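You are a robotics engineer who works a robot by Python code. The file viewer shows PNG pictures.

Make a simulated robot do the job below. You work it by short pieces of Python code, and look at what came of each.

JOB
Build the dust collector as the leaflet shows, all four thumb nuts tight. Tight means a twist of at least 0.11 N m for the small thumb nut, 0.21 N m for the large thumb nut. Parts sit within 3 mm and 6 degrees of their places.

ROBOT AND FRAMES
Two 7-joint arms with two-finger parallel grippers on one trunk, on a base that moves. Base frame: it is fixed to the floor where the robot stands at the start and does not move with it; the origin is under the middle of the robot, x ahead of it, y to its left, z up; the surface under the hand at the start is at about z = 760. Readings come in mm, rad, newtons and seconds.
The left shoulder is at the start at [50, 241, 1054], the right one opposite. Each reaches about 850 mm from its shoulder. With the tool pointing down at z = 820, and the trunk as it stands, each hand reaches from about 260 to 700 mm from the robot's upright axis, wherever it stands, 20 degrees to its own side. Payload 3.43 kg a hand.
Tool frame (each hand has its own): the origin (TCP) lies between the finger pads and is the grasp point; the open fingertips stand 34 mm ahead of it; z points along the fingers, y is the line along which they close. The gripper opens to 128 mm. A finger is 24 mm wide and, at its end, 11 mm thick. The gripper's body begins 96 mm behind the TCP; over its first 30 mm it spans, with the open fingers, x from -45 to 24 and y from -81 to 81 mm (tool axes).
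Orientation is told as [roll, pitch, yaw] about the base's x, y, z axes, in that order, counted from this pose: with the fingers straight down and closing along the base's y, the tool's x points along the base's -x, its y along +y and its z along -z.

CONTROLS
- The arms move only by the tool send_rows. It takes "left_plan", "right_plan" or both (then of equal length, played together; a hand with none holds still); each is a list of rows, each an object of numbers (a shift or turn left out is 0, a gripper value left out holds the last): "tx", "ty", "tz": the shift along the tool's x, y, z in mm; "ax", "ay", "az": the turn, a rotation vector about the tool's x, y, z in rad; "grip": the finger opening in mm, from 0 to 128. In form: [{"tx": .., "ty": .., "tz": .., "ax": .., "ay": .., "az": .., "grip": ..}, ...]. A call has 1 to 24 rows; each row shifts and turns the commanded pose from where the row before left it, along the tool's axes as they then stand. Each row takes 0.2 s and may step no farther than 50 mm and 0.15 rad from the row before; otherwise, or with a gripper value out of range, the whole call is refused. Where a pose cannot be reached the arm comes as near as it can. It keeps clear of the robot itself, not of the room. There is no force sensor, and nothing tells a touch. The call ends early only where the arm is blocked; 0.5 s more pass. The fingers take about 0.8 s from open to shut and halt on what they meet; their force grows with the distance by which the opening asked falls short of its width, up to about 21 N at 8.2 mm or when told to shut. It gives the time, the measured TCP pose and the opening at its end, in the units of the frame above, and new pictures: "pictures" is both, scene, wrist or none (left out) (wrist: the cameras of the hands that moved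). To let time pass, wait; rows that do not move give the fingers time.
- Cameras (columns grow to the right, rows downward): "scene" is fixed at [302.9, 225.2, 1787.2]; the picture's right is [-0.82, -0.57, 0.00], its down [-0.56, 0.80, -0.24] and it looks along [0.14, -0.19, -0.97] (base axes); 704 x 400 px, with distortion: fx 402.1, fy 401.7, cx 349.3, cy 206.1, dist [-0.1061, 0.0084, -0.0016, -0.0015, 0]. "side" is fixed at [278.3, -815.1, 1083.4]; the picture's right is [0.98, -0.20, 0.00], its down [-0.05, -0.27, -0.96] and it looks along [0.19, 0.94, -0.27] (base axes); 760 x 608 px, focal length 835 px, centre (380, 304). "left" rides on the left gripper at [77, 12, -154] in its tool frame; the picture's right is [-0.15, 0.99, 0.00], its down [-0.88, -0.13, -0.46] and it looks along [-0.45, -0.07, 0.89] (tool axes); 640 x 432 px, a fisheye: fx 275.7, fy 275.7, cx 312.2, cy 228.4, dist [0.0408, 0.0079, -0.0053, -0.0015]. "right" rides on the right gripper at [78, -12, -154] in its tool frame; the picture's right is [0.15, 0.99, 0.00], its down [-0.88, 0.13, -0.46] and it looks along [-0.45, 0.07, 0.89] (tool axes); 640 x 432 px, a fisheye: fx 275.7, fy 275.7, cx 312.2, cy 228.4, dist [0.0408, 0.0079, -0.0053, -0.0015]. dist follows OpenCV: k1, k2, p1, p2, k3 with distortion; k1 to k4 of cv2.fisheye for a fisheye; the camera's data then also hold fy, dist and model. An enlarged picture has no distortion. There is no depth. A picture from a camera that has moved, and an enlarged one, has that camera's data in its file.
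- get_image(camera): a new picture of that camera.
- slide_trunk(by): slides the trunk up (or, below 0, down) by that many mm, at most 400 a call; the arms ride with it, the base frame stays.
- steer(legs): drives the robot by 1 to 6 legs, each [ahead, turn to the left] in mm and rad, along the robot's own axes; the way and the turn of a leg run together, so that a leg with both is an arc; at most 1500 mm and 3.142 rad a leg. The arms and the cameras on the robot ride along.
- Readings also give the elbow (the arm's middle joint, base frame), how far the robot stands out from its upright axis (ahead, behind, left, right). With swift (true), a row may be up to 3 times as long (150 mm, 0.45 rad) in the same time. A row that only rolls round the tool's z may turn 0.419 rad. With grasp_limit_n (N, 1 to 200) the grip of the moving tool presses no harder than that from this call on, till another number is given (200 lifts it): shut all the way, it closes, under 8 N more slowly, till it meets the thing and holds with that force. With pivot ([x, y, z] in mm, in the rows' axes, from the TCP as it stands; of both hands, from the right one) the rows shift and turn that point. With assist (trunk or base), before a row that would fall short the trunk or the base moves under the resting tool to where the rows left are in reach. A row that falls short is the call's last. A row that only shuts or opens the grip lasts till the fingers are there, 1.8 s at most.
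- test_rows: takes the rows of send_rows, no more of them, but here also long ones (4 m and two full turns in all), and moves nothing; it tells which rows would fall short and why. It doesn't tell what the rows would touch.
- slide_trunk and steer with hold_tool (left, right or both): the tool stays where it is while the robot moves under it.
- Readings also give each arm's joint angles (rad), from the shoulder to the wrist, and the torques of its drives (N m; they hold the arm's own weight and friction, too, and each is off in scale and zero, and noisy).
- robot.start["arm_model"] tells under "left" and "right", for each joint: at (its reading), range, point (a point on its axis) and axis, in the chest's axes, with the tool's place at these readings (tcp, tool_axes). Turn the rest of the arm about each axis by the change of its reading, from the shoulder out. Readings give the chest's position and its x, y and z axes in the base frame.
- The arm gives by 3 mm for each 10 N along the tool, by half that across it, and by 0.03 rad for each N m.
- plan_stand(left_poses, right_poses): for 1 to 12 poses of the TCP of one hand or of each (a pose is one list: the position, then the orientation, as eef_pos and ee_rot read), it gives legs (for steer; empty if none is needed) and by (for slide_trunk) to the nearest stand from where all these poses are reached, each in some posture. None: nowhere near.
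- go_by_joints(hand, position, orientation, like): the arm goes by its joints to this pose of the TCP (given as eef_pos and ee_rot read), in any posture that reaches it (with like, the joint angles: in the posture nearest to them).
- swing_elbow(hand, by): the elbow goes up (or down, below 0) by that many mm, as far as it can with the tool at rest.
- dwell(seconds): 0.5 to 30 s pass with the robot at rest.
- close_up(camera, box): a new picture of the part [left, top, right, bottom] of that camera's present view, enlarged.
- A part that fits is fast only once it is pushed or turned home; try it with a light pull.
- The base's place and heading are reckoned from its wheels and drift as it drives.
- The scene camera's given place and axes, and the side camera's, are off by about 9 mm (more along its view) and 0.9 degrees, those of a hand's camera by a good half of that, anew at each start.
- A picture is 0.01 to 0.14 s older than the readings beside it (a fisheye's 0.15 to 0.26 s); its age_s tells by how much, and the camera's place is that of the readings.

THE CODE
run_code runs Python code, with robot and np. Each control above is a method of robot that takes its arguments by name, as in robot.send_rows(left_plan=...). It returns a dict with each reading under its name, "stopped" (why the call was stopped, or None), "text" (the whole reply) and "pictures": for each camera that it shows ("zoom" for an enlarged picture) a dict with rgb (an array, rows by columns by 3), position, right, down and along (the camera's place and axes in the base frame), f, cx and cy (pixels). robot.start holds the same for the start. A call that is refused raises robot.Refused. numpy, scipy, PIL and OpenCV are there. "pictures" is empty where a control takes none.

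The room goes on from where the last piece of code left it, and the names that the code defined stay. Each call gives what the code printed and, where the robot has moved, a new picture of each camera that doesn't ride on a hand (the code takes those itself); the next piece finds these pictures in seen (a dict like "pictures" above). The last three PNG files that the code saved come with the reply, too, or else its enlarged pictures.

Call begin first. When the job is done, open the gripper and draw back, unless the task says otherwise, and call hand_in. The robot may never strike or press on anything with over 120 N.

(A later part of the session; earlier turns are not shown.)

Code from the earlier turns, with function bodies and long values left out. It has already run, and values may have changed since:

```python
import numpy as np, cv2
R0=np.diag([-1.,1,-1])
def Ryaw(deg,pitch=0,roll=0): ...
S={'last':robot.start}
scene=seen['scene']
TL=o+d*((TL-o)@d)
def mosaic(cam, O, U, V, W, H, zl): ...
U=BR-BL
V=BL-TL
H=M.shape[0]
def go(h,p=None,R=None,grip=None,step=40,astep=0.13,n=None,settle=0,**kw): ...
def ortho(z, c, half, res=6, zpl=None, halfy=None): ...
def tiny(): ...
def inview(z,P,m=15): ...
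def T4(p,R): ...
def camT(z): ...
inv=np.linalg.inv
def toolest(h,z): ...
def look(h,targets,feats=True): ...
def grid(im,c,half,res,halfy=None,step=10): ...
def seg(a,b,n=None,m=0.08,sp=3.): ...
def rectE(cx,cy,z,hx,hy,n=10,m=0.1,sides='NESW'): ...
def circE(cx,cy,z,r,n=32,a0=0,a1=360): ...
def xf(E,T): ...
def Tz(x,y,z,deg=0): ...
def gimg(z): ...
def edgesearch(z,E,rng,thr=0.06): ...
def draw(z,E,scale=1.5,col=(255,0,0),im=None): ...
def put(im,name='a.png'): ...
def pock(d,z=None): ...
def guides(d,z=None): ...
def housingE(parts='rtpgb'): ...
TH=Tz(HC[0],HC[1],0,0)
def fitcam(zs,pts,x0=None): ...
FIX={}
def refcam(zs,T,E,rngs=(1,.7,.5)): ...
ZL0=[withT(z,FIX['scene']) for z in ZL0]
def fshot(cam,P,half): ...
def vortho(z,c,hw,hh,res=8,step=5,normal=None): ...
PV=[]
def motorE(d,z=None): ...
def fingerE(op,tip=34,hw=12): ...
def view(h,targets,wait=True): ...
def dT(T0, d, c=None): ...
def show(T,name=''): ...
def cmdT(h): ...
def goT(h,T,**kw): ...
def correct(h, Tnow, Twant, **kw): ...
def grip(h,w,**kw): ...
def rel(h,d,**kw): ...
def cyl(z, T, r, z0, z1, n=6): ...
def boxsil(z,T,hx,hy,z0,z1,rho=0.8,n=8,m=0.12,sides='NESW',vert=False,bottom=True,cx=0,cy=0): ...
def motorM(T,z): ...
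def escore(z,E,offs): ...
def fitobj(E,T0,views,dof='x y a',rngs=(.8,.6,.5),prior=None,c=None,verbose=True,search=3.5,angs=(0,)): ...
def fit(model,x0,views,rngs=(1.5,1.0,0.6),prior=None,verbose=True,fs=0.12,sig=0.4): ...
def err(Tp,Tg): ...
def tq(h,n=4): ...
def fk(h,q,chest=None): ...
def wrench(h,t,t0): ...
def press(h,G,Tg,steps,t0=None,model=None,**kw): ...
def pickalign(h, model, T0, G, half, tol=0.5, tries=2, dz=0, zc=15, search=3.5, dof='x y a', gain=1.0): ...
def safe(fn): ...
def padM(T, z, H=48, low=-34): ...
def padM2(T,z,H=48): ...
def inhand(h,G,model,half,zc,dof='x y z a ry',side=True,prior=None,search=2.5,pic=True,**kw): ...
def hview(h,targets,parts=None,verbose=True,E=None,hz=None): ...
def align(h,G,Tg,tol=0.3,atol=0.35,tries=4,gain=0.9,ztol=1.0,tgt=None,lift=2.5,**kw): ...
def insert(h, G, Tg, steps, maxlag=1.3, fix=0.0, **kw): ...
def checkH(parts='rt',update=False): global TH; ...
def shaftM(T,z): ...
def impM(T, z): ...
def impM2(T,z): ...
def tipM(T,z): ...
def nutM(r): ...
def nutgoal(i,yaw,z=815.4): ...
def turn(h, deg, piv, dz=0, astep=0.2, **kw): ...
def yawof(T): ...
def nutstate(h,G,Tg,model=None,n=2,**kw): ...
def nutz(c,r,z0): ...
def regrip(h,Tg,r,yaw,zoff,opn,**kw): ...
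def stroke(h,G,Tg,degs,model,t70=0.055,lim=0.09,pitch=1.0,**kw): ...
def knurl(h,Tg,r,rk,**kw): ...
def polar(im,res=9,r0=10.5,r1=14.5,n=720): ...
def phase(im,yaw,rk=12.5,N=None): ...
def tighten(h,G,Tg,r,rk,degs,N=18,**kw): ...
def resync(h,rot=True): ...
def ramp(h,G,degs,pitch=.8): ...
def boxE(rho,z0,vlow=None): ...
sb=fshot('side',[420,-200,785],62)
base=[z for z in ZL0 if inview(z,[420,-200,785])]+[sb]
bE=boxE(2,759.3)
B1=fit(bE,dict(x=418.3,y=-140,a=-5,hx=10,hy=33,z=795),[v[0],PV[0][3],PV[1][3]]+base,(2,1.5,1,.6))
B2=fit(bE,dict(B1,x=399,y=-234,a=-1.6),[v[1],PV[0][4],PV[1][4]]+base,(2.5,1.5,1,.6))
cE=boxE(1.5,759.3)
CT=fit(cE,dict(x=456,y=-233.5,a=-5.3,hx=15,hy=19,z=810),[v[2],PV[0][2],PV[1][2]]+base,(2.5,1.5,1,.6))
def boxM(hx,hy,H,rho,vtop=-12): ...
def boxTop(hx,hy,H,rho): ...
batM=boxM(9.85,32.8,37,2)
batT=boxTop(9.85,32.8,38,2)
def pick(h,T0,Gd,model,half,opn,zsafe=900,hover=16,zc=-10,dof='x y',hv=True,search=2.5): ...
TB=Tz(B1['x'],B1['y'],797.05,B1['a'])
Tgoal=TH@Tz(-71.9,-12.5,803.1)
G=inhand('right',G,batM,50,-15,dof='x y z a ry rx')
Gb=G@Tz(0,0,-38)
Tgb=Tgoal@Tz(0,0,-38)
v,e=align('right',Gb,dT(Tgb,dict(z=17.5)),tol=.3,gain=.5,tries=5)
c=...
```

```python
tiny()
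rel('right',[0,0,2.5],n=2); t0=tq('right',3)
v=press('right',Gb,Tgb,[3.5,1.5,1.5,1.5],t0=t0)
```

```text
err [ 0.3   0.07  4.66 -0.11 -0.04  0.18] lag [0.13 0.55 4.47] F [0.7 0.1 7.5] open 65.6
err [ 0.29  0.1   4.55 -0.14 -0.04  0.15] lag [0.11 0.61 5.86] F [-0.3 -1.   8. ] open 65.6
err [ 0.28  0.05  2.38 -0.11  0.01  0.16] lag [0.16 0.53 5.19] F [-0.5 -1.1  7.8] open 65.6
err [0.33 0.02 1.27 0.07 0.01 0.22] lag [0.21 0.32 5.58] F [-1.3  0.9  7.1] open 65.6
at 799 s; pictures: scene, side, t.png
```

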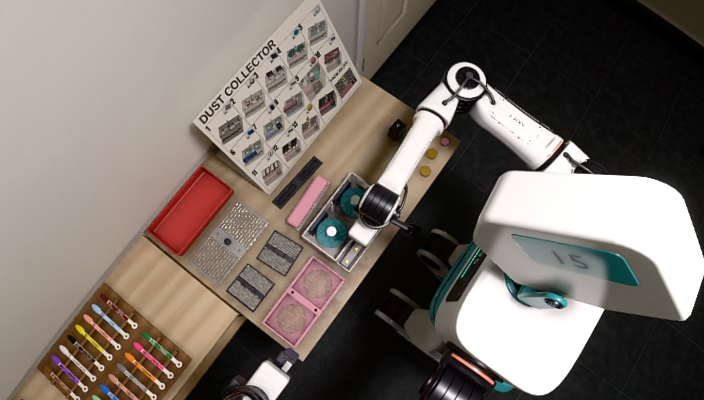

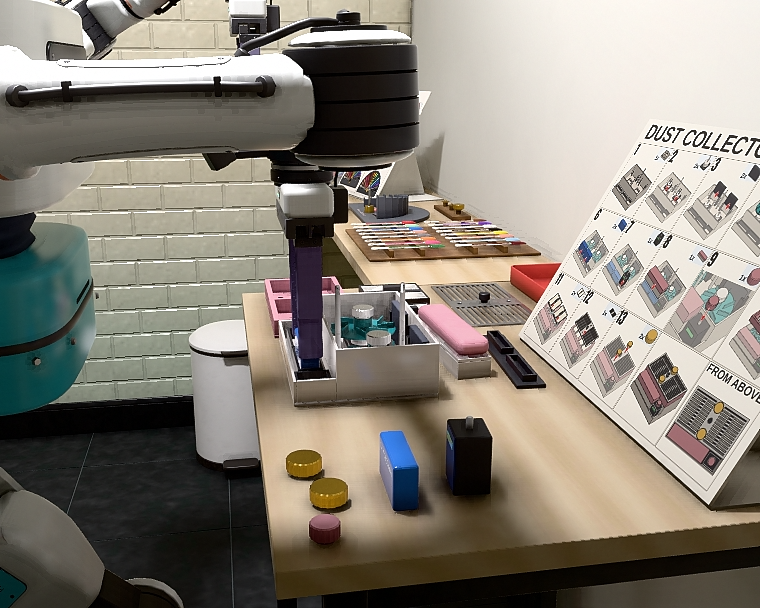

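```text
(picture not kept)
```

```python
tiny()
v=press('right',Gb,Tgb,[1.5,1.5,1.5,1.5],t0=t0)
v=press('right',Gb,Tgb,[-7,-2.5],t0=t0)
```

```text
err [ 0.3   0.09  0.3  -0.04  0.05  0.15] lag [0.21 0.5  6.11] F [-0.4 -1.6  9. ] open 65.6
err [0.3  0.09 0.24 0.06 0.04 0.15] lag [0.21 0.39 7.55] F [ 0.  -1.   9.2] open 65.6
err [-0.31 -1.17  1.86  0.07  0.05  0.13] lag [-0.39 -0.88 10.67] F [-0.2 -2.  15.2] open 65.6
err [-0.19  0.1   0.03  0.06  0.02  0.17] lag [-0.31  0.41 10.34] F [-1.1 -2.6 16.5] open 65.6
err [0.45 0.09 0.06 0.05 0.1  0.16] lag [0.43 0.4  3.37] F [ 0.4 -1.1  2.1] open 65.6
err [0.42 0.11 0.21 0.05 0.11 0.16] lag [0.4  0.42 1.02] F [ 0.6 -0.3 -3.4] open 65.6
at 812 s; pictures: scene, side, t.png
```

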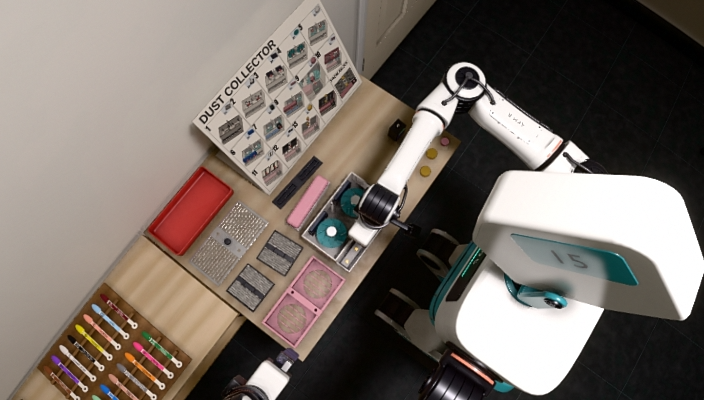

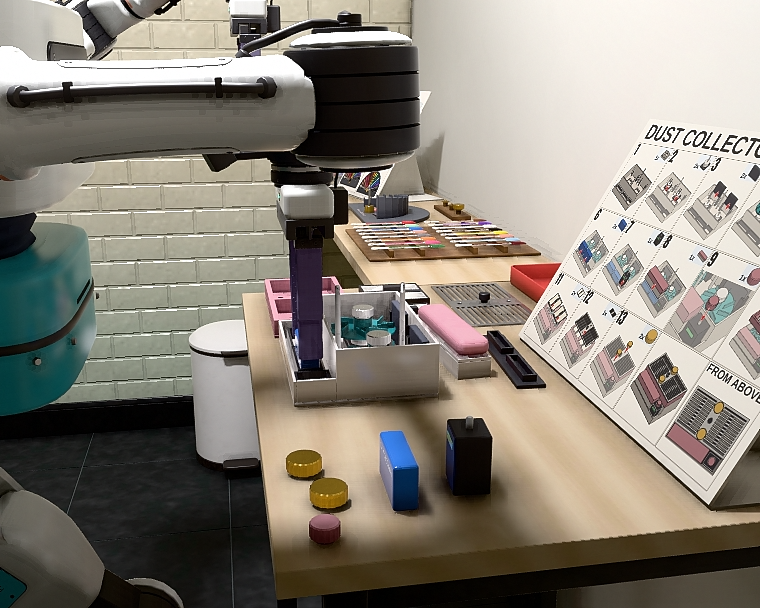

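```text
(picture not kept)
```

```python
rel('right',[0,0,-1.3],n=1); grip('right',76); rel('right',[0,0,25],step=8)
v=hview('right',[(Tgoal[:3,3],50)],verbose=False); sz=fshot('side',Tgoal[:3,3],40)
Tp=fitobj(boxTop(9.85,32.8,22,2),Tgoal,[v[0],sz],'x y z a',search=1.5); print('battery 1',np.round(err(Tp,Tgoal),2)); resync('right')
rel('right',[0,0,45])
TB=Tz(B2['x'],B2['y'],797.05,B2['a'])
G=pick('right',TB,T4([0,0,27.3],R0),batT,48,80,hover=13)
rel('right',[0,0,15],step=8); rel('right',[0,0,70])
Tgoal=TH@Tz(-71.9,62.55,803.1)
go('right',[352,-100,905],Ryaw(0)); goT('right',dT(Tgoal,dict(z=75))@inv(G)); goT('right',dT(Tgoal,dict(z=45))@inv(G),step=15)
G=inhand('right',G,batM,50,-15,dof='x y z a ry rx'); show(G)
```

```text
{'x': 0.12, 'y': -0.03, 'z': -0.02, 'a': 0.11} n 72 inl 0.88
battery 1 [ 0.22  0.07 -0.02  0.    0.    0.11]
 pick err [-1.03 -0.14  0.56 -0.06 -0.09 -0.32] part [0.05 0.79 0.  ] 52 0.75
 pick err [ 0.5  -0.43  0.8  -0.07 -0.12 -0.33] part [0.78 0.71 0.  ] 52 0.77
 pick err [ 0.4  -0.13  0.59 -0.06 -0.07 -0.35] part [0.37 0.94 0.  ] 52 0.83
grip 65.3
{'x': 0.07, 'y': -0.01, 'a': -0.02} n 48 inl 0.9
vs plan [-0.88  0.17 -0.72  0.17  0.09  0.31]
{'x': -0.1, 'y': 0.06, 'z': -0.03, 'a': 0.08, 'ry': -0.5, 'rx': -0.32} n 99 inl 0.93
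in hand change [-0.4  -0.04 -0.03 -0.32 -0.5   0.08]
part [354.79 110.13 847.83] [-0.42 -0.54 -0.02]
 [ 1.28  0.1  28.05] [ 0.15 -0.41 -0.39]
at 828 s; pictures: scene, side, a.png
```

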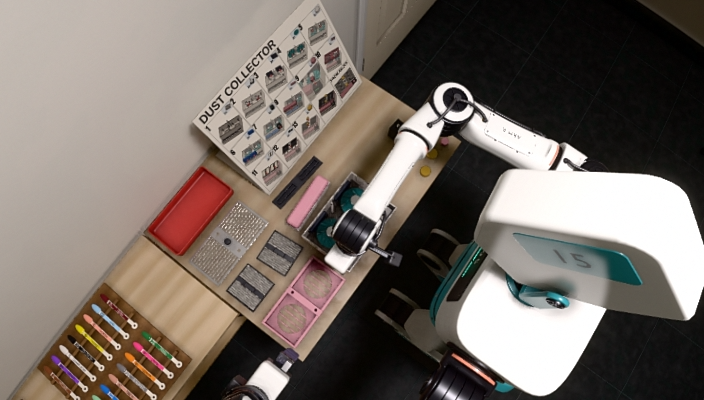

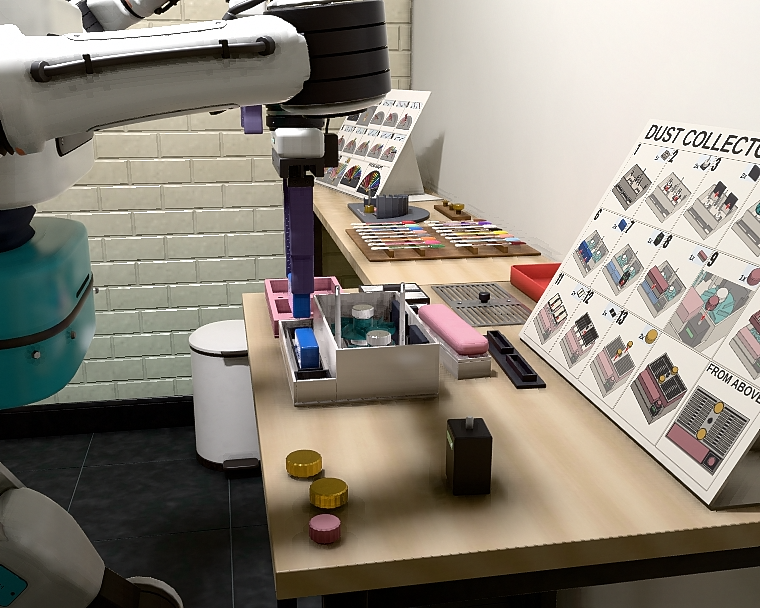

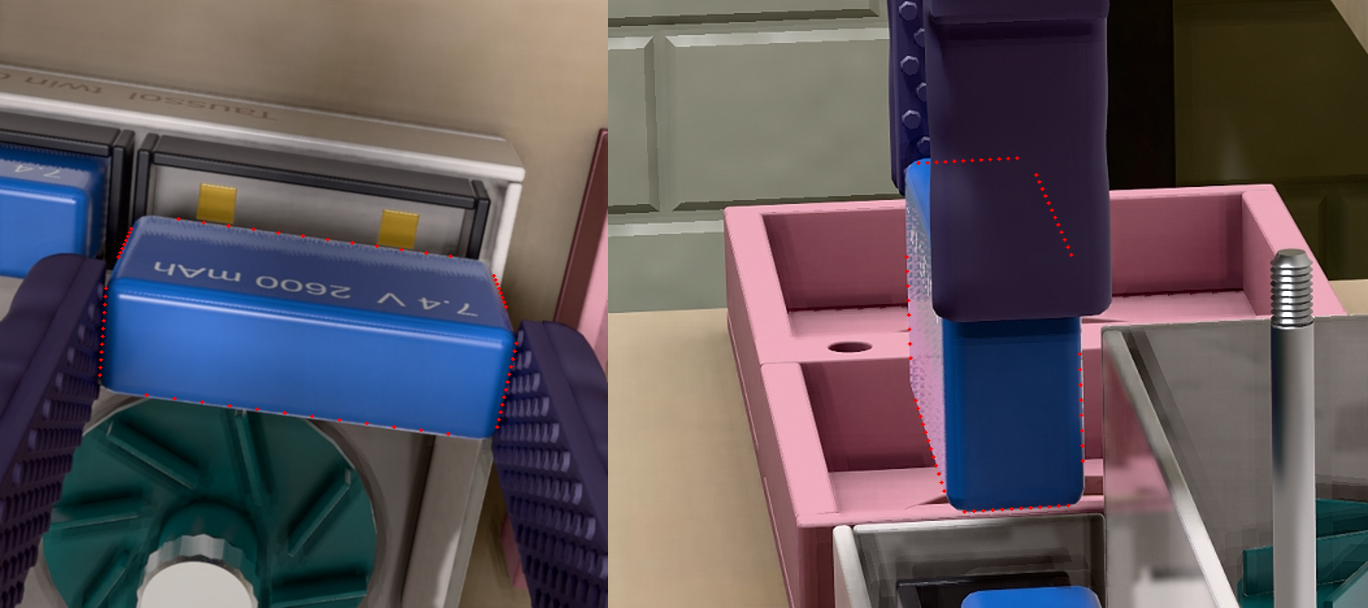

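```python
tiny()
Gb=G@Tz(0,0,-38); Tgb=Tgoal@Tz(0,0,-38)
correct('right',S['Tt'],dT(Tgb,dict(z=21))@inv(Gb),step=6)
v,e=align('right',Gb,dT(Tgb,dict(z=17.5)),tol=.3,gain=.5,tries=5)
e,c=insert('right',Gb,Tgb,[3,2.5,3],maxlag=1.6)
if not c: e,c=insert('right',Gb,Tgb,[max(0.5,e[2]-6.7)],maxlag=1.8)
```

```text
err [ 0.45 -0.57  4.   -0.01 -0.26 -0.37] 288 0.61
 err [-0.07  0.13 -0.11  0.33  0.07  0.15] 276 0.59
err [ 0.17  0.26 14.03  0.35  0.06  0.14] lag -0.36 F [-2.3 -1.1 -0.1] open 65.3 0.59
err [ 0.42 -0.01 11.99  0.26  0.03  0.11] lag 0.1 F [-0.2 -1.1  1.2] open 65.3 0.61
err [ 0.47 -0.02 10.18  0.32 -0.    0.14] lag 1.3 F [-0.2  0.2  3.4] open 65.3 0.66
err [ 0.41 -0.08  7.09  0.24  0.01  0.15] lag 1.69 F [-0.5  1.8  2.2] open 65.3 0.6
at 840 s; pictures: scene, side, t.png
```

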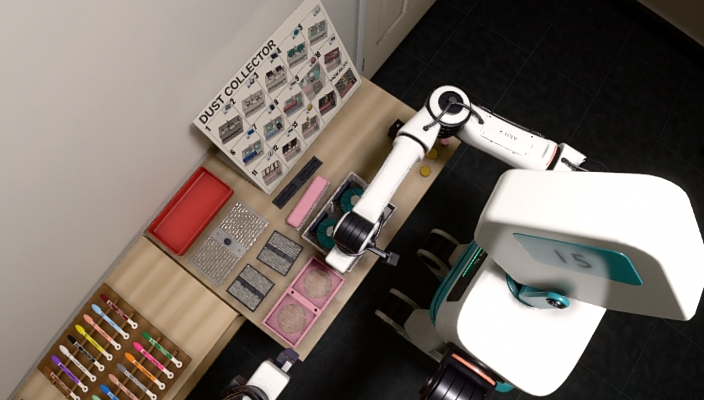

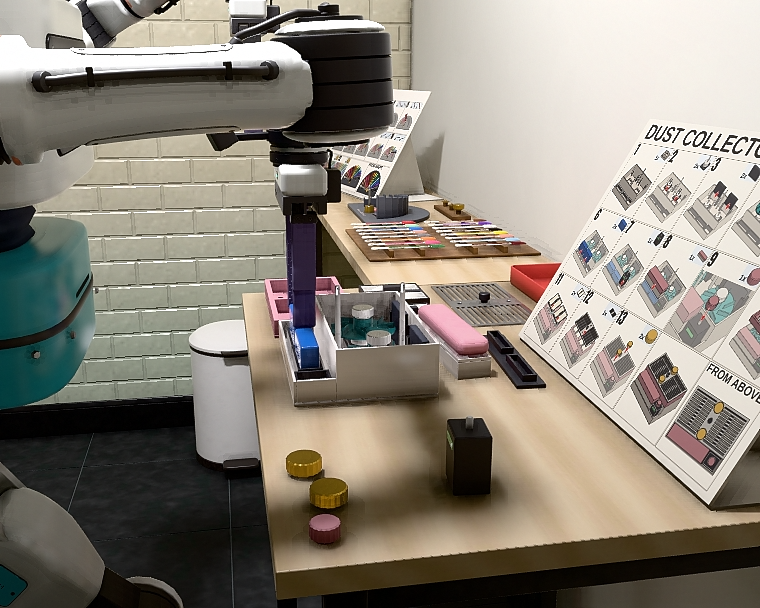

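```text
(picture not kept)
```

```python
tiny()
rel('right',[0,0,1.2],n=1); grip('right',74); rel('right',[0,0,12],step=6); grip('right',20)
Gt=T4([0,0,34],R0)  # fingertips' plane as the 'part'
v,e=align('right',Gt,dT(Tgoal,dict(z=11)),tol=1,tries=1)
t0=tq('right',3)
v=press('right',Gt,Tgoal,[4,3,3,2.5,2,2,1.5],t0=t0)
```

```text
err [ 1.25 -0.21  2.29  0.36  0.34 -0.26] 266 0.68
 err [-0.05  0.01  0.06  0.02  0.12 -0.25] 262 0.67
err [ 0.09 -0.07  7.2  -0.03  0.11 -0.26] lag [0.28 0.16 1.  ] F [0.5 0.8 2.7] open 20.0
err [ 0.07 -0.05  5.84  0.    0.04 -0.25] lag [0.21 0.16 2.63] F [0.6 0.2 6.6] open 20.0
err [ 0.02  0.06  4.61 -0.01  0.04 -0.28] lag [0.16 0.27 4.4 ] F [-1.1 -1.7  9.6] open 20.0
err [ 0.1   0.04  1.16 -0.01  0.07 -0.35] lag [0.26 0.25 3.45] F [0.4 0.2 7.4] open 20.0
err [-0.08  0.29  1.18  0.01 -0.02 -0.34] lag [0.03 0.5  5.47] F [ 0.7 -1.4 11.7] open 20.0
err [-0.06  0.22  1.05  0.04 -0.02 -0.33] lag [0.06 0.41 7.34] F [ 0.3 -1.  14. ] open 20.0
err [-0.15  0.27  1.26  0.03 -0.04 -0.32] lag [-0.05  0.46  9.05] F [ 0.4 -0.4 18.8] open 20.0
at 862 s; pictures: scene, side, t.png
```

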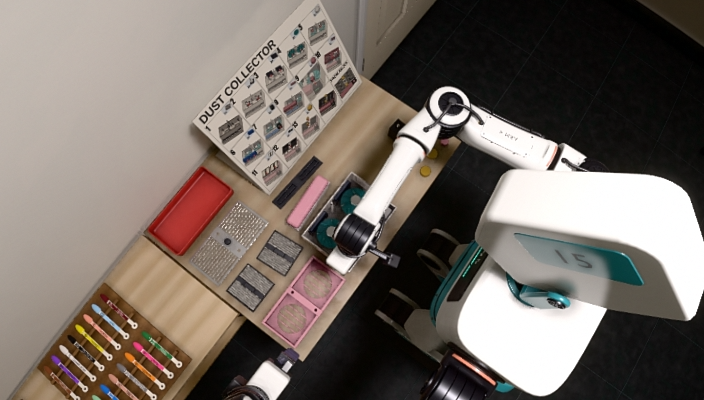

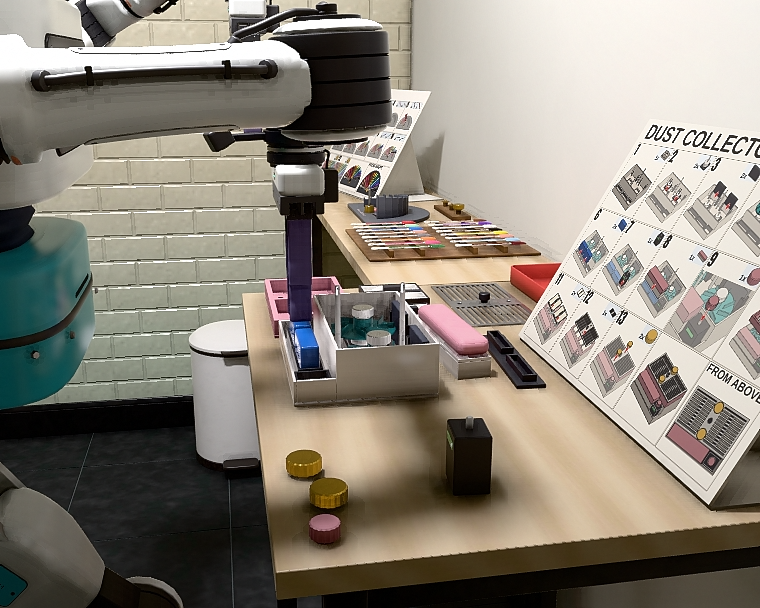

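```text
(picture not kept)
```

```python
rel('right',[0,0,12],step=5); rel('right',[0,0,40],step=20,grip=90)
T1=TH@Tz(-71.9,-12.5,803.1)
v=hview('right',[(Tgoal[:3,3],50),(T1[:3,3],50)],verbose=False); sz=fshot('side',(Tgoal[:3,3]+T1[:3,3])/2,40); resync('right')
m=boxTop(9.85,32.8,22,2); E=[]
for T,z in ((Tgoal,v[0]),(T1,v[1])):
    Tp=fitobj(m,T,[z,sz],'x y z a rx',search=1.5,verbose=False); print('battery',np.round(err(Tp,T),2),S['fit']); E.append(xf(m(Tp,sz),Tp))
put(draw(sz,np.vstack(E),.8),'b.png')
rel('right',[0,0,25])
TC=Tz(CT['x'],CT['y'],809.0,CT['a'])
def ctlT(T,z): return np.vstack([boxTop(14.9,19,50,1.5)(T,z)])
def ctlM(T,z): return np.vstack([boxM(14.9,19,49.5,1.5)(T,z)])
G=pick('right',TC,T4([0,0,25.5],R0),ctlT,42,52,hover=16,zc=-15)
rel('right',[0,0,15],step=8); rel('right',[0,0,50])
Tgoal=TH@Tz(-71.8,-76.1,815.1)
go('right',[352,-110,900],Ryaw(0)); goT('right',dT(Tgoal,dict(z=58))@inv(G)); goT('right',dT(Tgoal,dict(z=32))@inv(G),step=15)
G=inhand('right',G,ctlM,45,-22,dof='x y z a ry rx'); show(G)
```

```text
battery [ 0.28  0.17 -0.01  0.19  0.    0.19] (82, 0.9024390243902439)
battery [ 0.23 -0.3  -0.15  0.65  0.    0.16] (73, 0.7671232876712328)
 pick err [ 0.03 -2.71  1.96 -0.43  0.15  0.22] part [0.19 0.63 0.  ] 52 1.0
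 pick err [ 1.15  0.42  1.25 -0.41  0.19  0.2 ] part [-0.2  -0.27  0.  ] 52 0.67
 pick err [ 0.48  1.13  1.78 -0.39  0.14  0.24] part [-0.43  1.75  0.  ] 52 0.9
 pick err [ 0.58  1.01  1.89 -0.39  0.13  0.23] part [-0.47  1.79  0.  ] 52 0.79
 pick err [ 0.71  0.21  1.06 -0.39  0.15  0.25] part [-0.75  1.31  0.  ] 52 0.62
grip 37.4
{'x': 0.09, 'y': 0.09, 'a': 0.2} n 47 inl 0.79
vs plan [-0.85 -0.24 -0.93  0.39 -0.15 -0.01]
{'x': -0.11, 'y': 0.11, 'z': -0.28, 'a': 0.09, 'ry': -0.17, 'rx': 0.3} n 108 inl 0.85
in hand change [ 0.19 -0.99 -0.28  0.3  -0.17  0.09]
part [355.95 -30.61 847.4 ] [ 0.27  0.16 -0.12]
 [ 0.63 -1.3  26.72] [-0.7  -0.28 -0.08]
at 880 s; pictures: scene, side, b.png, a.png
```

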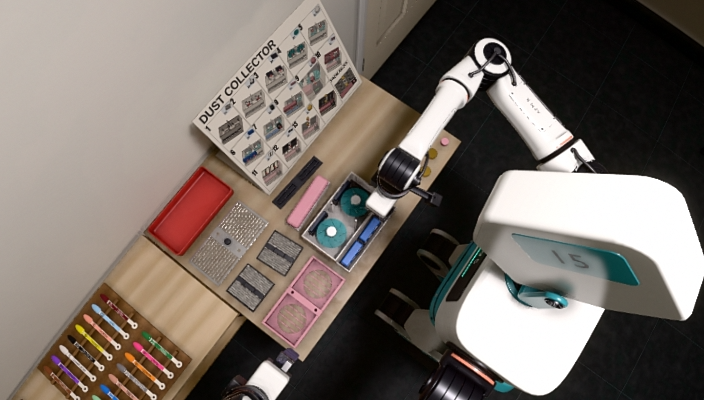

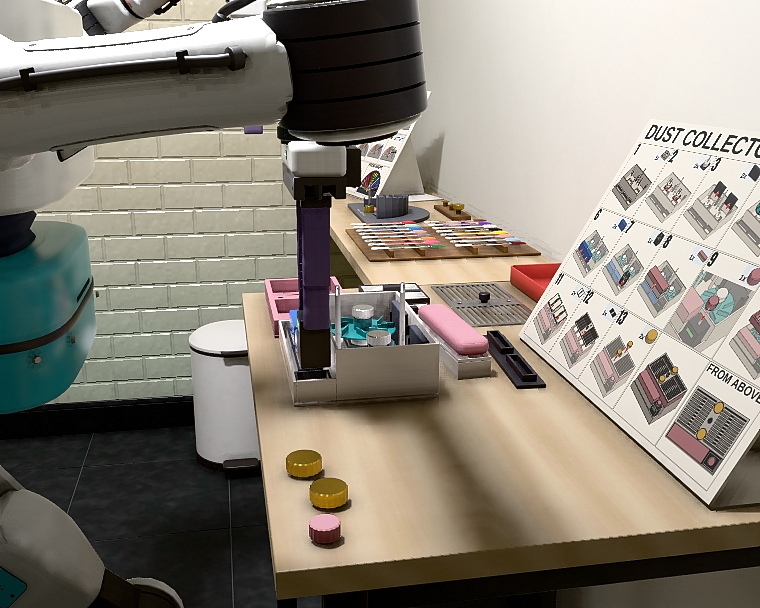

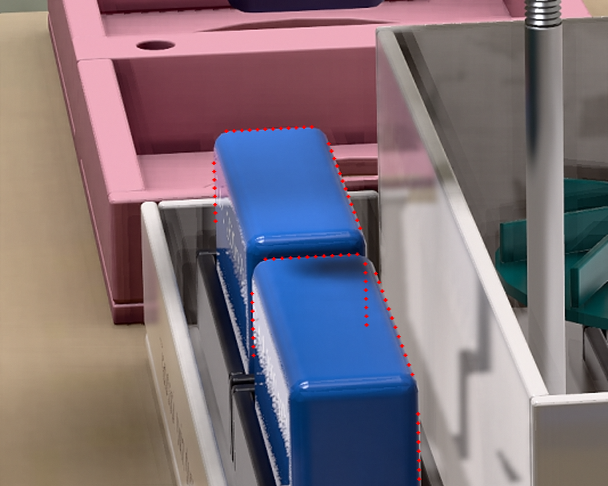

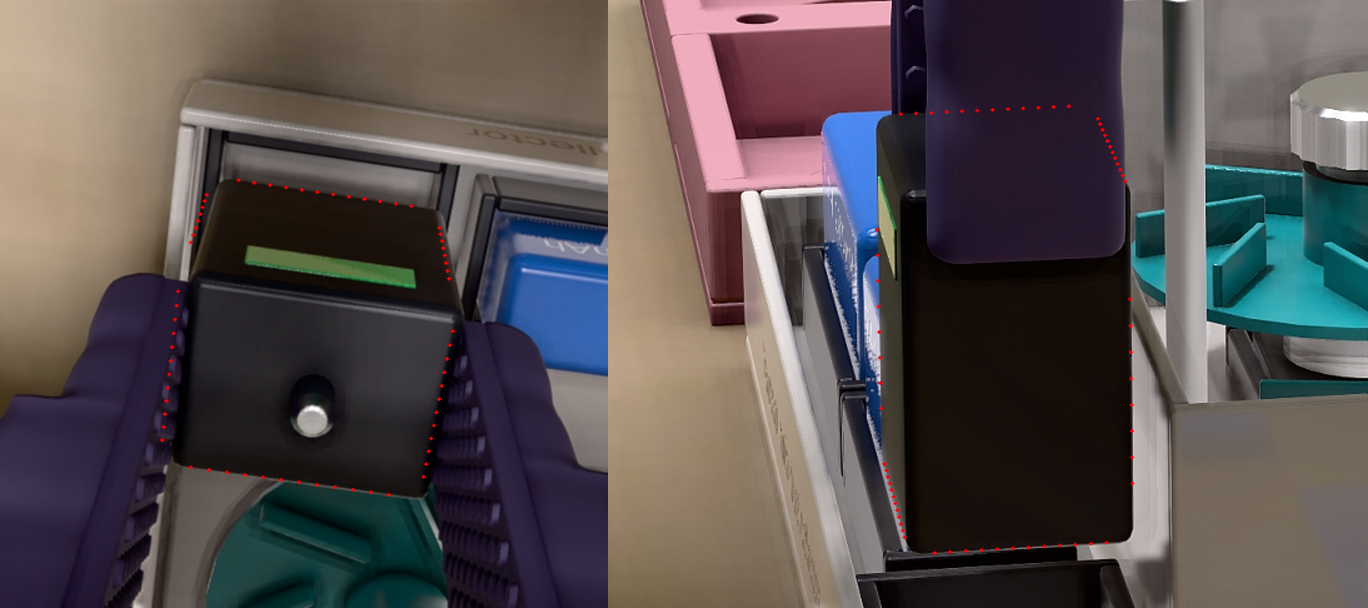

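```python
G=T4([0.63,0.1,26.7],R0)
def ctlM(T,z):
    E=[boxM(14.9,19,49.5,1.5)(T,z)]
    if z.get('cam')!='side': E.append(circE(0,0,9,2.0,16))
    return np.vstack(E)
G=inhand('right',G,ctlM,42,-22,dof='x y z a ry rx',search=0.6,prior=dict(a=.4,ry=1,rx=.3,z=1,y=.2)); show(G)
```

```text
{'x': 0.16, 'y': 0.15, 'z': -0.72, 'a': 0.05, 'ry': -0.02, 'rx': 0.11} n 123 inl 0.87
in hand change [ 0.36 -0.05 -0.72  0.11 -0.02  0.05]
part [356.36 -29.36 847.06] [-0.33  0.41 -0.15]
 [ 0.26  0.06 27.42] [-0.11 -0.02 -0.05]
at 881 s; pictures: scene, side, a.png
```

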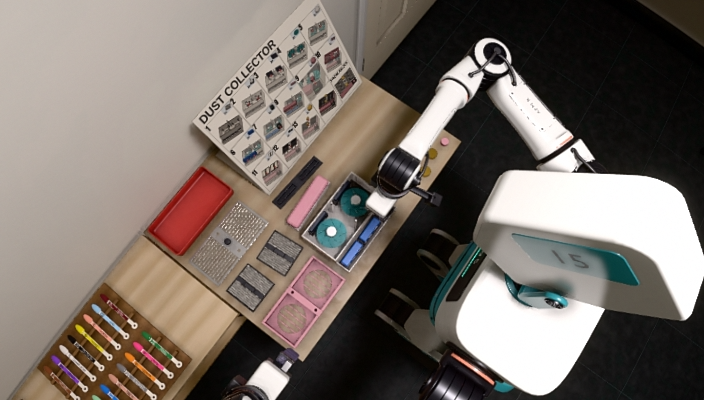

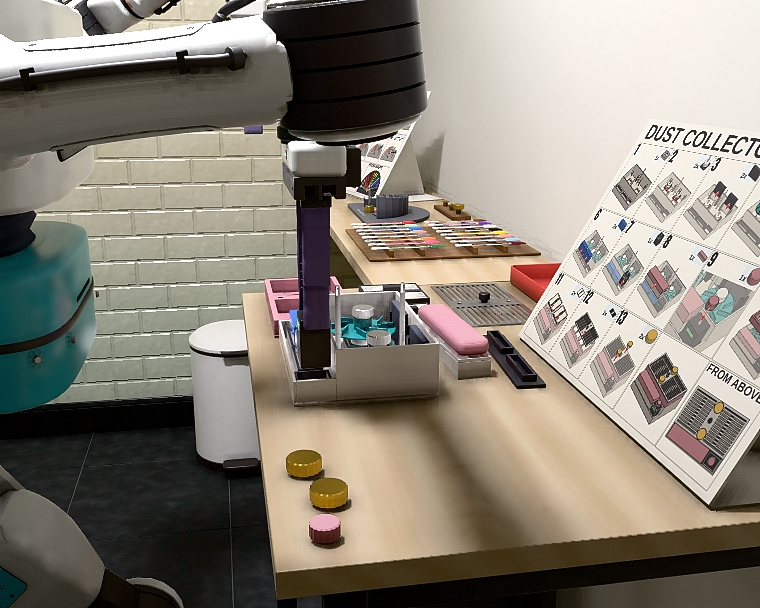

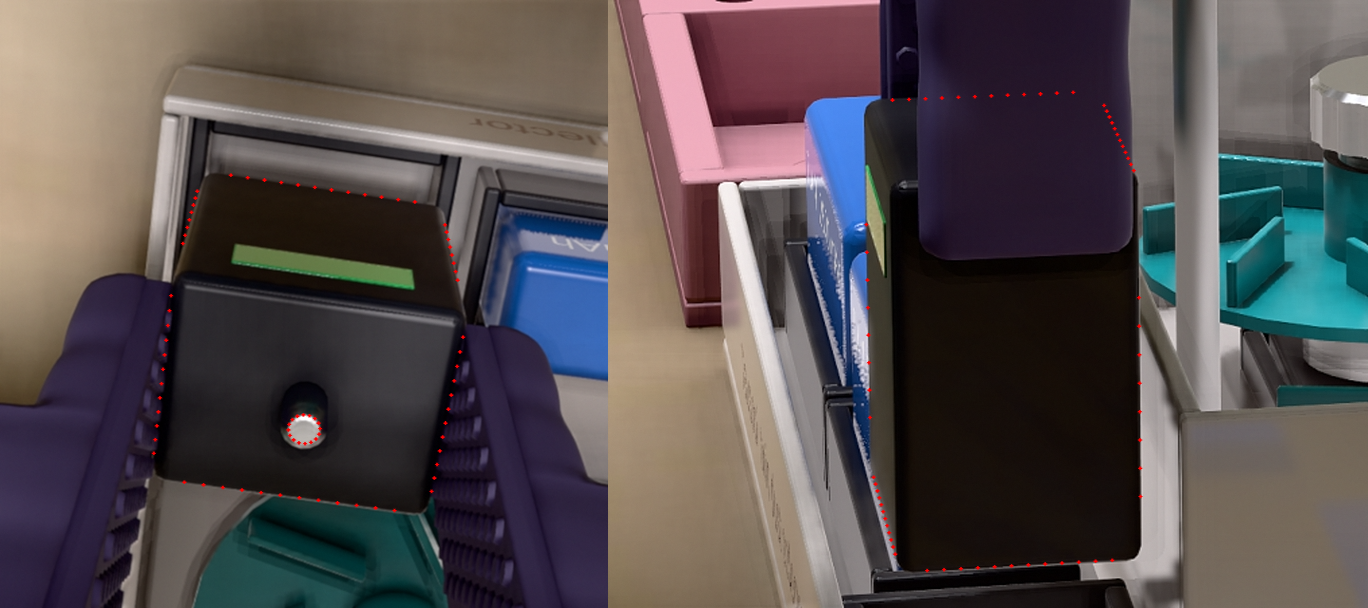

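```python
tiny()
Tgoal=TH@Tz(-71.7,-76.1,815.1)
Gb=G@Tz(0,0,-50); Tgb=Tgoal@Tz(0,0,-50)
correct('right',S['Tt'],dT(Tgb,dict(z=21))@inv(Gb),step=5)
v,e=align('right',Gb,dT(Tgb,dict(z=17.5)),tol=.25,gain=.5,tries=5)
e,c=insert('right',Gb,Tgb,[3,2,2.5],maxlag=1.5)
if not c: e,c=insert('right',Gb,Tgb,[3,3,2,2,2],maxlag=2.2,fix=.4)
```

```text
err [-0.39  0.05  3.14 -0.   -0.08 -0.11] 265 0.6
 err [-0.39  0.16  0.33 -0.01 -0.1  -0.09] 265 0.63
 err [ 0.27  0.44  0.42  0.01 -0.08 -0.09] 253 0.62
 err [-0.06 -0.52  0.12  0.   -0.09 -0.06] 257 0.67
 err [ 0.32  0.31 -0.01 -0.05 -0.07 -0.06] 254 0.66
 err [ 0.47  0.07  0.27 -0.05 -0.07 -0.07] 257 0.58
err [ 0.64  0.18 15.17  0.   -0.06 -0.08] lag 0.4 F [-0.7  0.3 -1.4] open 36.9 0.67
err [ 0.3  -0.2  12.74 -0.02 -0.07 -0.05] lag -0.03 F [-0.3  2.2 -0.3] open 36.9 0.65
err [ 0.47  0.02  9.84 -0.   -0.11 -0.08] lag -0.44 F [2.4 3.1 0.5] open 36.9 0.67
err [-0.1  -0.4   7.39 -0.01 -0.22 -0.08] lag 0.12 F [0.7 1.6 0.8] open 36.9 0.68
err [ 0.24 -0.33  4.37 -0.02 -0.08 -0.07] lag 0.1 F [0.7 1.5 0.3] open 36.9 0.68
err [ 0.29 -0.38  2.1  -0.01 -0.08 -0.1 ] lag -0.18 F [2.6 3.6 0.1] open 36.9 0.7
err [ 0.13 -0.14  0.66 -0.02 -0.06 -0.05] lag 0.39 F [ 0.9  2.5 -0.3] open 36.9 0.67
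err [ 0.34 -0.17  0.31 -0.1  -0.06 -0.04] lag 2.04 F [ 0.6 -0.4  5.7] open 36.9 0.66
at 906 s; pictures: scene, side, t.png
```

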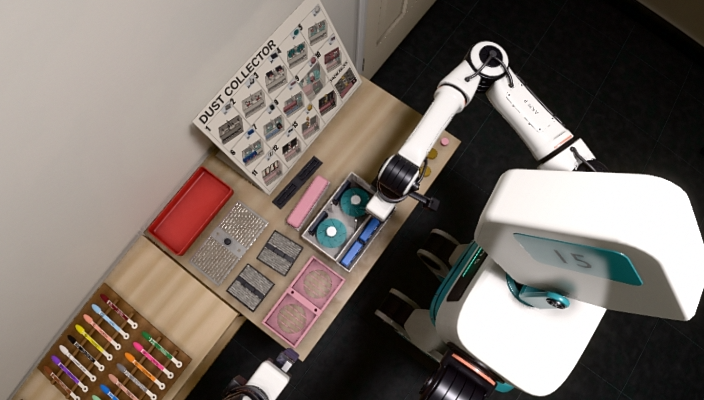

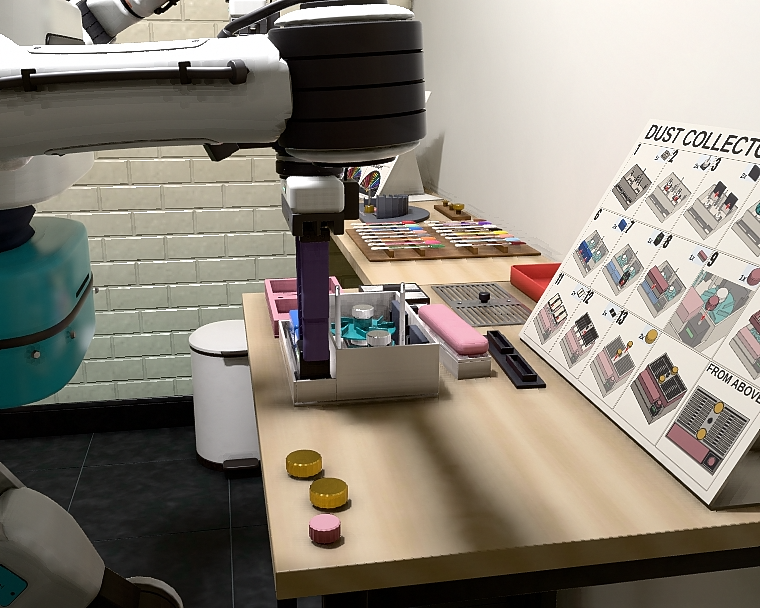

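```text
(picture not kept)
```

```python
t0=None
rel('right',[0,0,-3.5],n=3); v=hview('right',[],verbose=False); print(np.round(err(S['Tt']@Gb,Tgb),2))
rel('right',[0,0,5],n=3); grip('right',48); rel('right',[0,0,25],step=8); rel('right',[0,0,40],grip=110)
v=hview('right',[(Tgoal[:3,3],35)],verbose=False); sz=fshot('side',Tgoal[:3,3],35); resync('right')
def ctlP(T,z): return np.vstack([boxTop(14.9,19,24,1.5)(T,z),circE(0,0,9,2.0,16)])
TCp=fitobj(ctlP,Tgoal,[v[0],sz],'x y z a',search=1.2); print('controller',np.round(err(TCp,Tgoal),2))
CV=[]
for p,ang in [([430,70,930],(0,0,0)),([530,-20,930],(-90,0,0))]:
    go('right',p,Ryaw(*ang)); CV.append(hview('right',[([526,115,780],55),([531,20,780],55)],verbose=False))
sz=fshot('side',[530,20,780],36)
put(np.hstack([vortho(sz,[533,-10,780],32,28,9,normal=[0,1,0]),cv2.resize(CV[0][1]['rgb'],(504,504))]),'b.png')
c=[526,67,778]; put(grid(ortho(CV[1][:2],c,40,5,halfy=100),c,40,5,100))
```

```text
[ 0.56  0.7  -0.5  -0.1  -0.06 -0.04]
{'x': -0.06, 'y': 0.01, 'z': 0.44, 'a': 0.02} n 119 inl 0.85
controller [0.14 0.21 0.44 0.   0.   0.02]
at 917 s; pictures: scene, side, b.png, a.png
```

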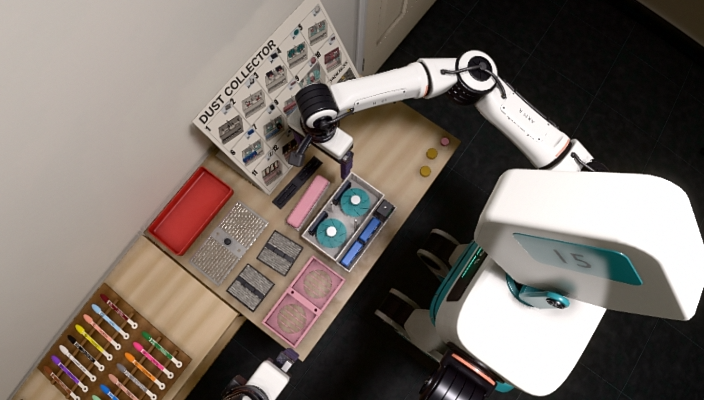

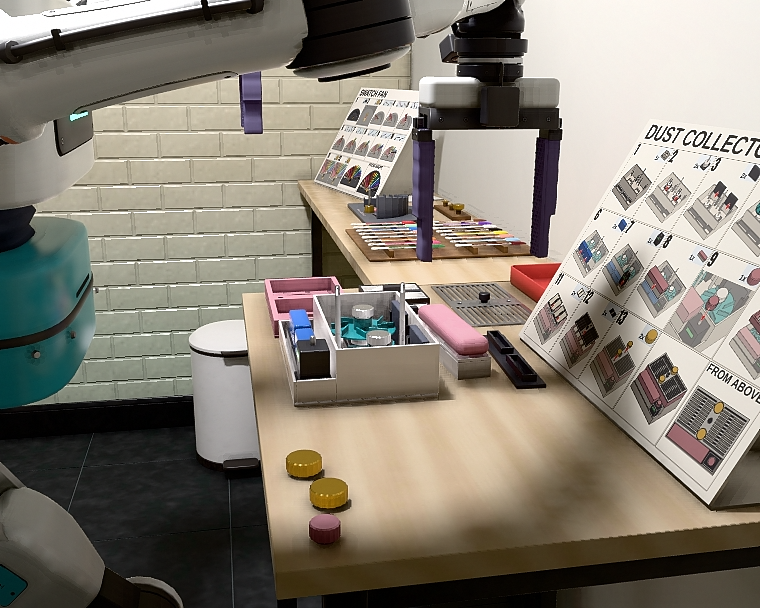

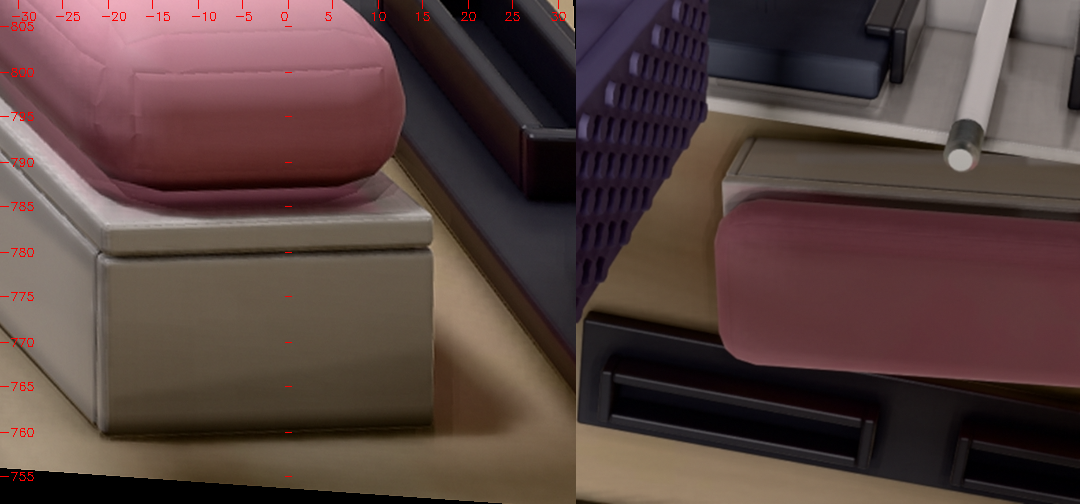

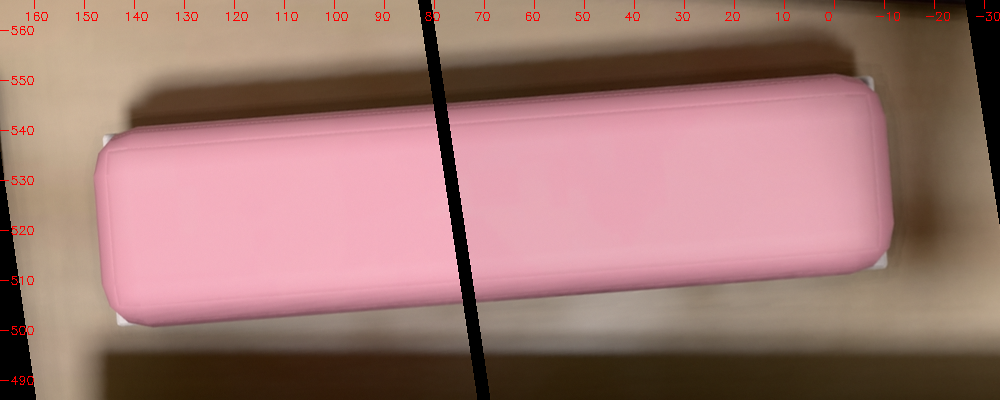

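```python
def covE(d,z):
    T=Tz(d['x'],d['y'],0,d['a']); c=(inv(T)@np.r_[z['position'],1])[:3]; E=[]
    for sx in(-1,1):
        for sy in(-1,1):
            E+=[seg([sx*d['hx'],sy*(d['hy']-.8),d['z']-.3],[sx*d['hx'],sy*(d['hy']-3),d['z']-.3],3,0),seg([sx*(d['hx']-.8),sy*d['hy'],d['z']-.3],[sx*(d['hx']-3),sy*d['hy'],d['z']-.3],3,0)]
    for k,nn,a in (('S',(-1,0),d['hx']),('E',(0,-1),d['hy'])):
        if c[:2]@nn>a+30: E+=[rectE(0,0,zz,d['hx'],d['hy'],12,sides=k) for zz in (759.4,d['z']-3)]
    if z.get('cam')=='side': E.append(boxsil(z,T,d['hx'],d['hy'],761,780,.5,n=8,sides='',vert=True))
    return xf(np.vstack(E),T)
cv=CV[0][:2]+CV[1][:2]+[fshot('side',[527,60,775],42)]
CO=fit(covE,dict(x=526,y=67.8,a=4.4,hx=18.5,hy=76,z=782.4),cv,(1.5,1,.7,.5))
put(draw(cv[-1],covE(CO,cv[-1]),1),'b.png')
# leaflet panels from the hand camera
go('right',[560,-60,925],Ryaw(0,-25))
def leafpt(u,v):
    o=np.array(scene['position']); P=TL+U*u/2000+V*v/H
    d=P-o; d=FIX['scene'][:3,:3]@camT(scene)[:3,:3].T@d; o=FIX['scene'][:3,3]; return o+d
zl=[fshot('scene',leafpt(u,v),42) for u,v in [(1020,780),(1410,780),(1790,780),(1410,1200),(1790,1200)]]
print(leafpt(1020,780),leafpt(1410,1200))
```

```text
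{'x': 525.81, 'y': 67.93, 'a': 4.3, 'hx': 18.97, 'hy': 76.26, 'z': 782.47} n 113 inl 0.84
[691.95722727 -98.18192492 880.9189665 ] [ 648.05272504 -179.99515669  805.91567246]
at 920 s; pictures: scene, side, b.png
```

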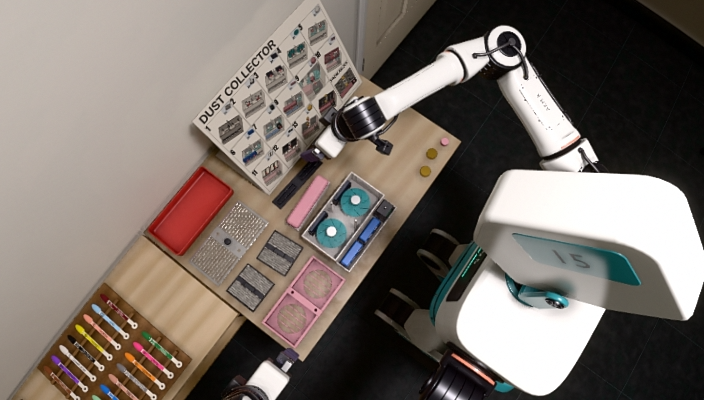

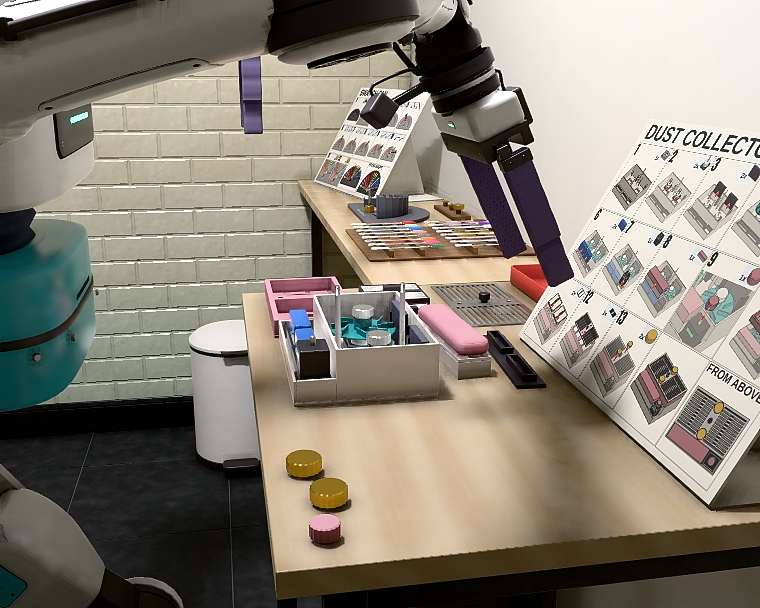

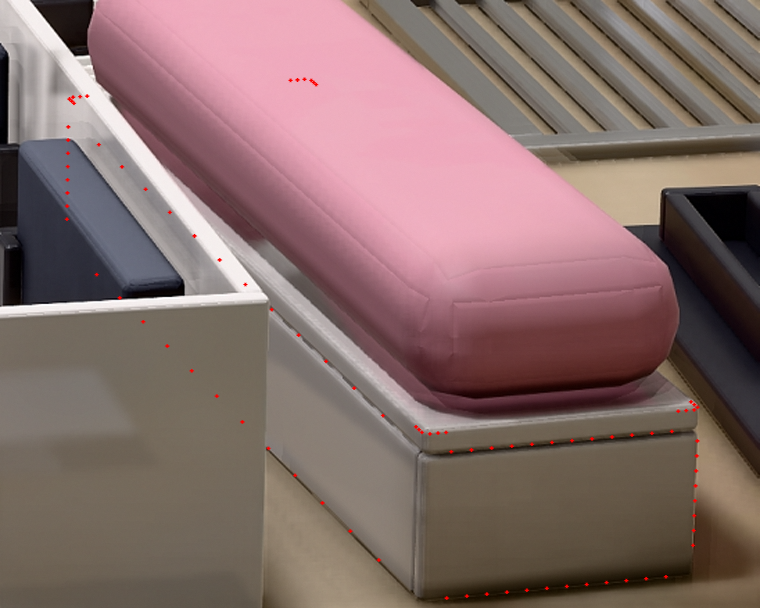

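```python
go('right',[560,-175,915],Ryaw(0,-35),grip=128)
O=leafpt(0,0); UU=leafpt(2000,0)-O; VV=leafpt(0,H)-O
pan=[(1020,810),(1410,810),(1790,810),(1020,1240),(1410,1200),(1790,1200)]
v=view('right',[(leafpt(u,w),40) for u,w in pan])
ims=[mosaic(None,O+UU*(u-195)/2000+VV*(w-170)/H,UU*390/2000,VV*340/H,702,612,[z]) for (u,w),z in zip(pan,v)]
PAN=ims
put(np.vstack([np.hstack([ims[1],ims[2]]),np.hstack([ims[4],ims[5]])]))
```

```text
at 922 s; pictures: scene, side, a.png
```

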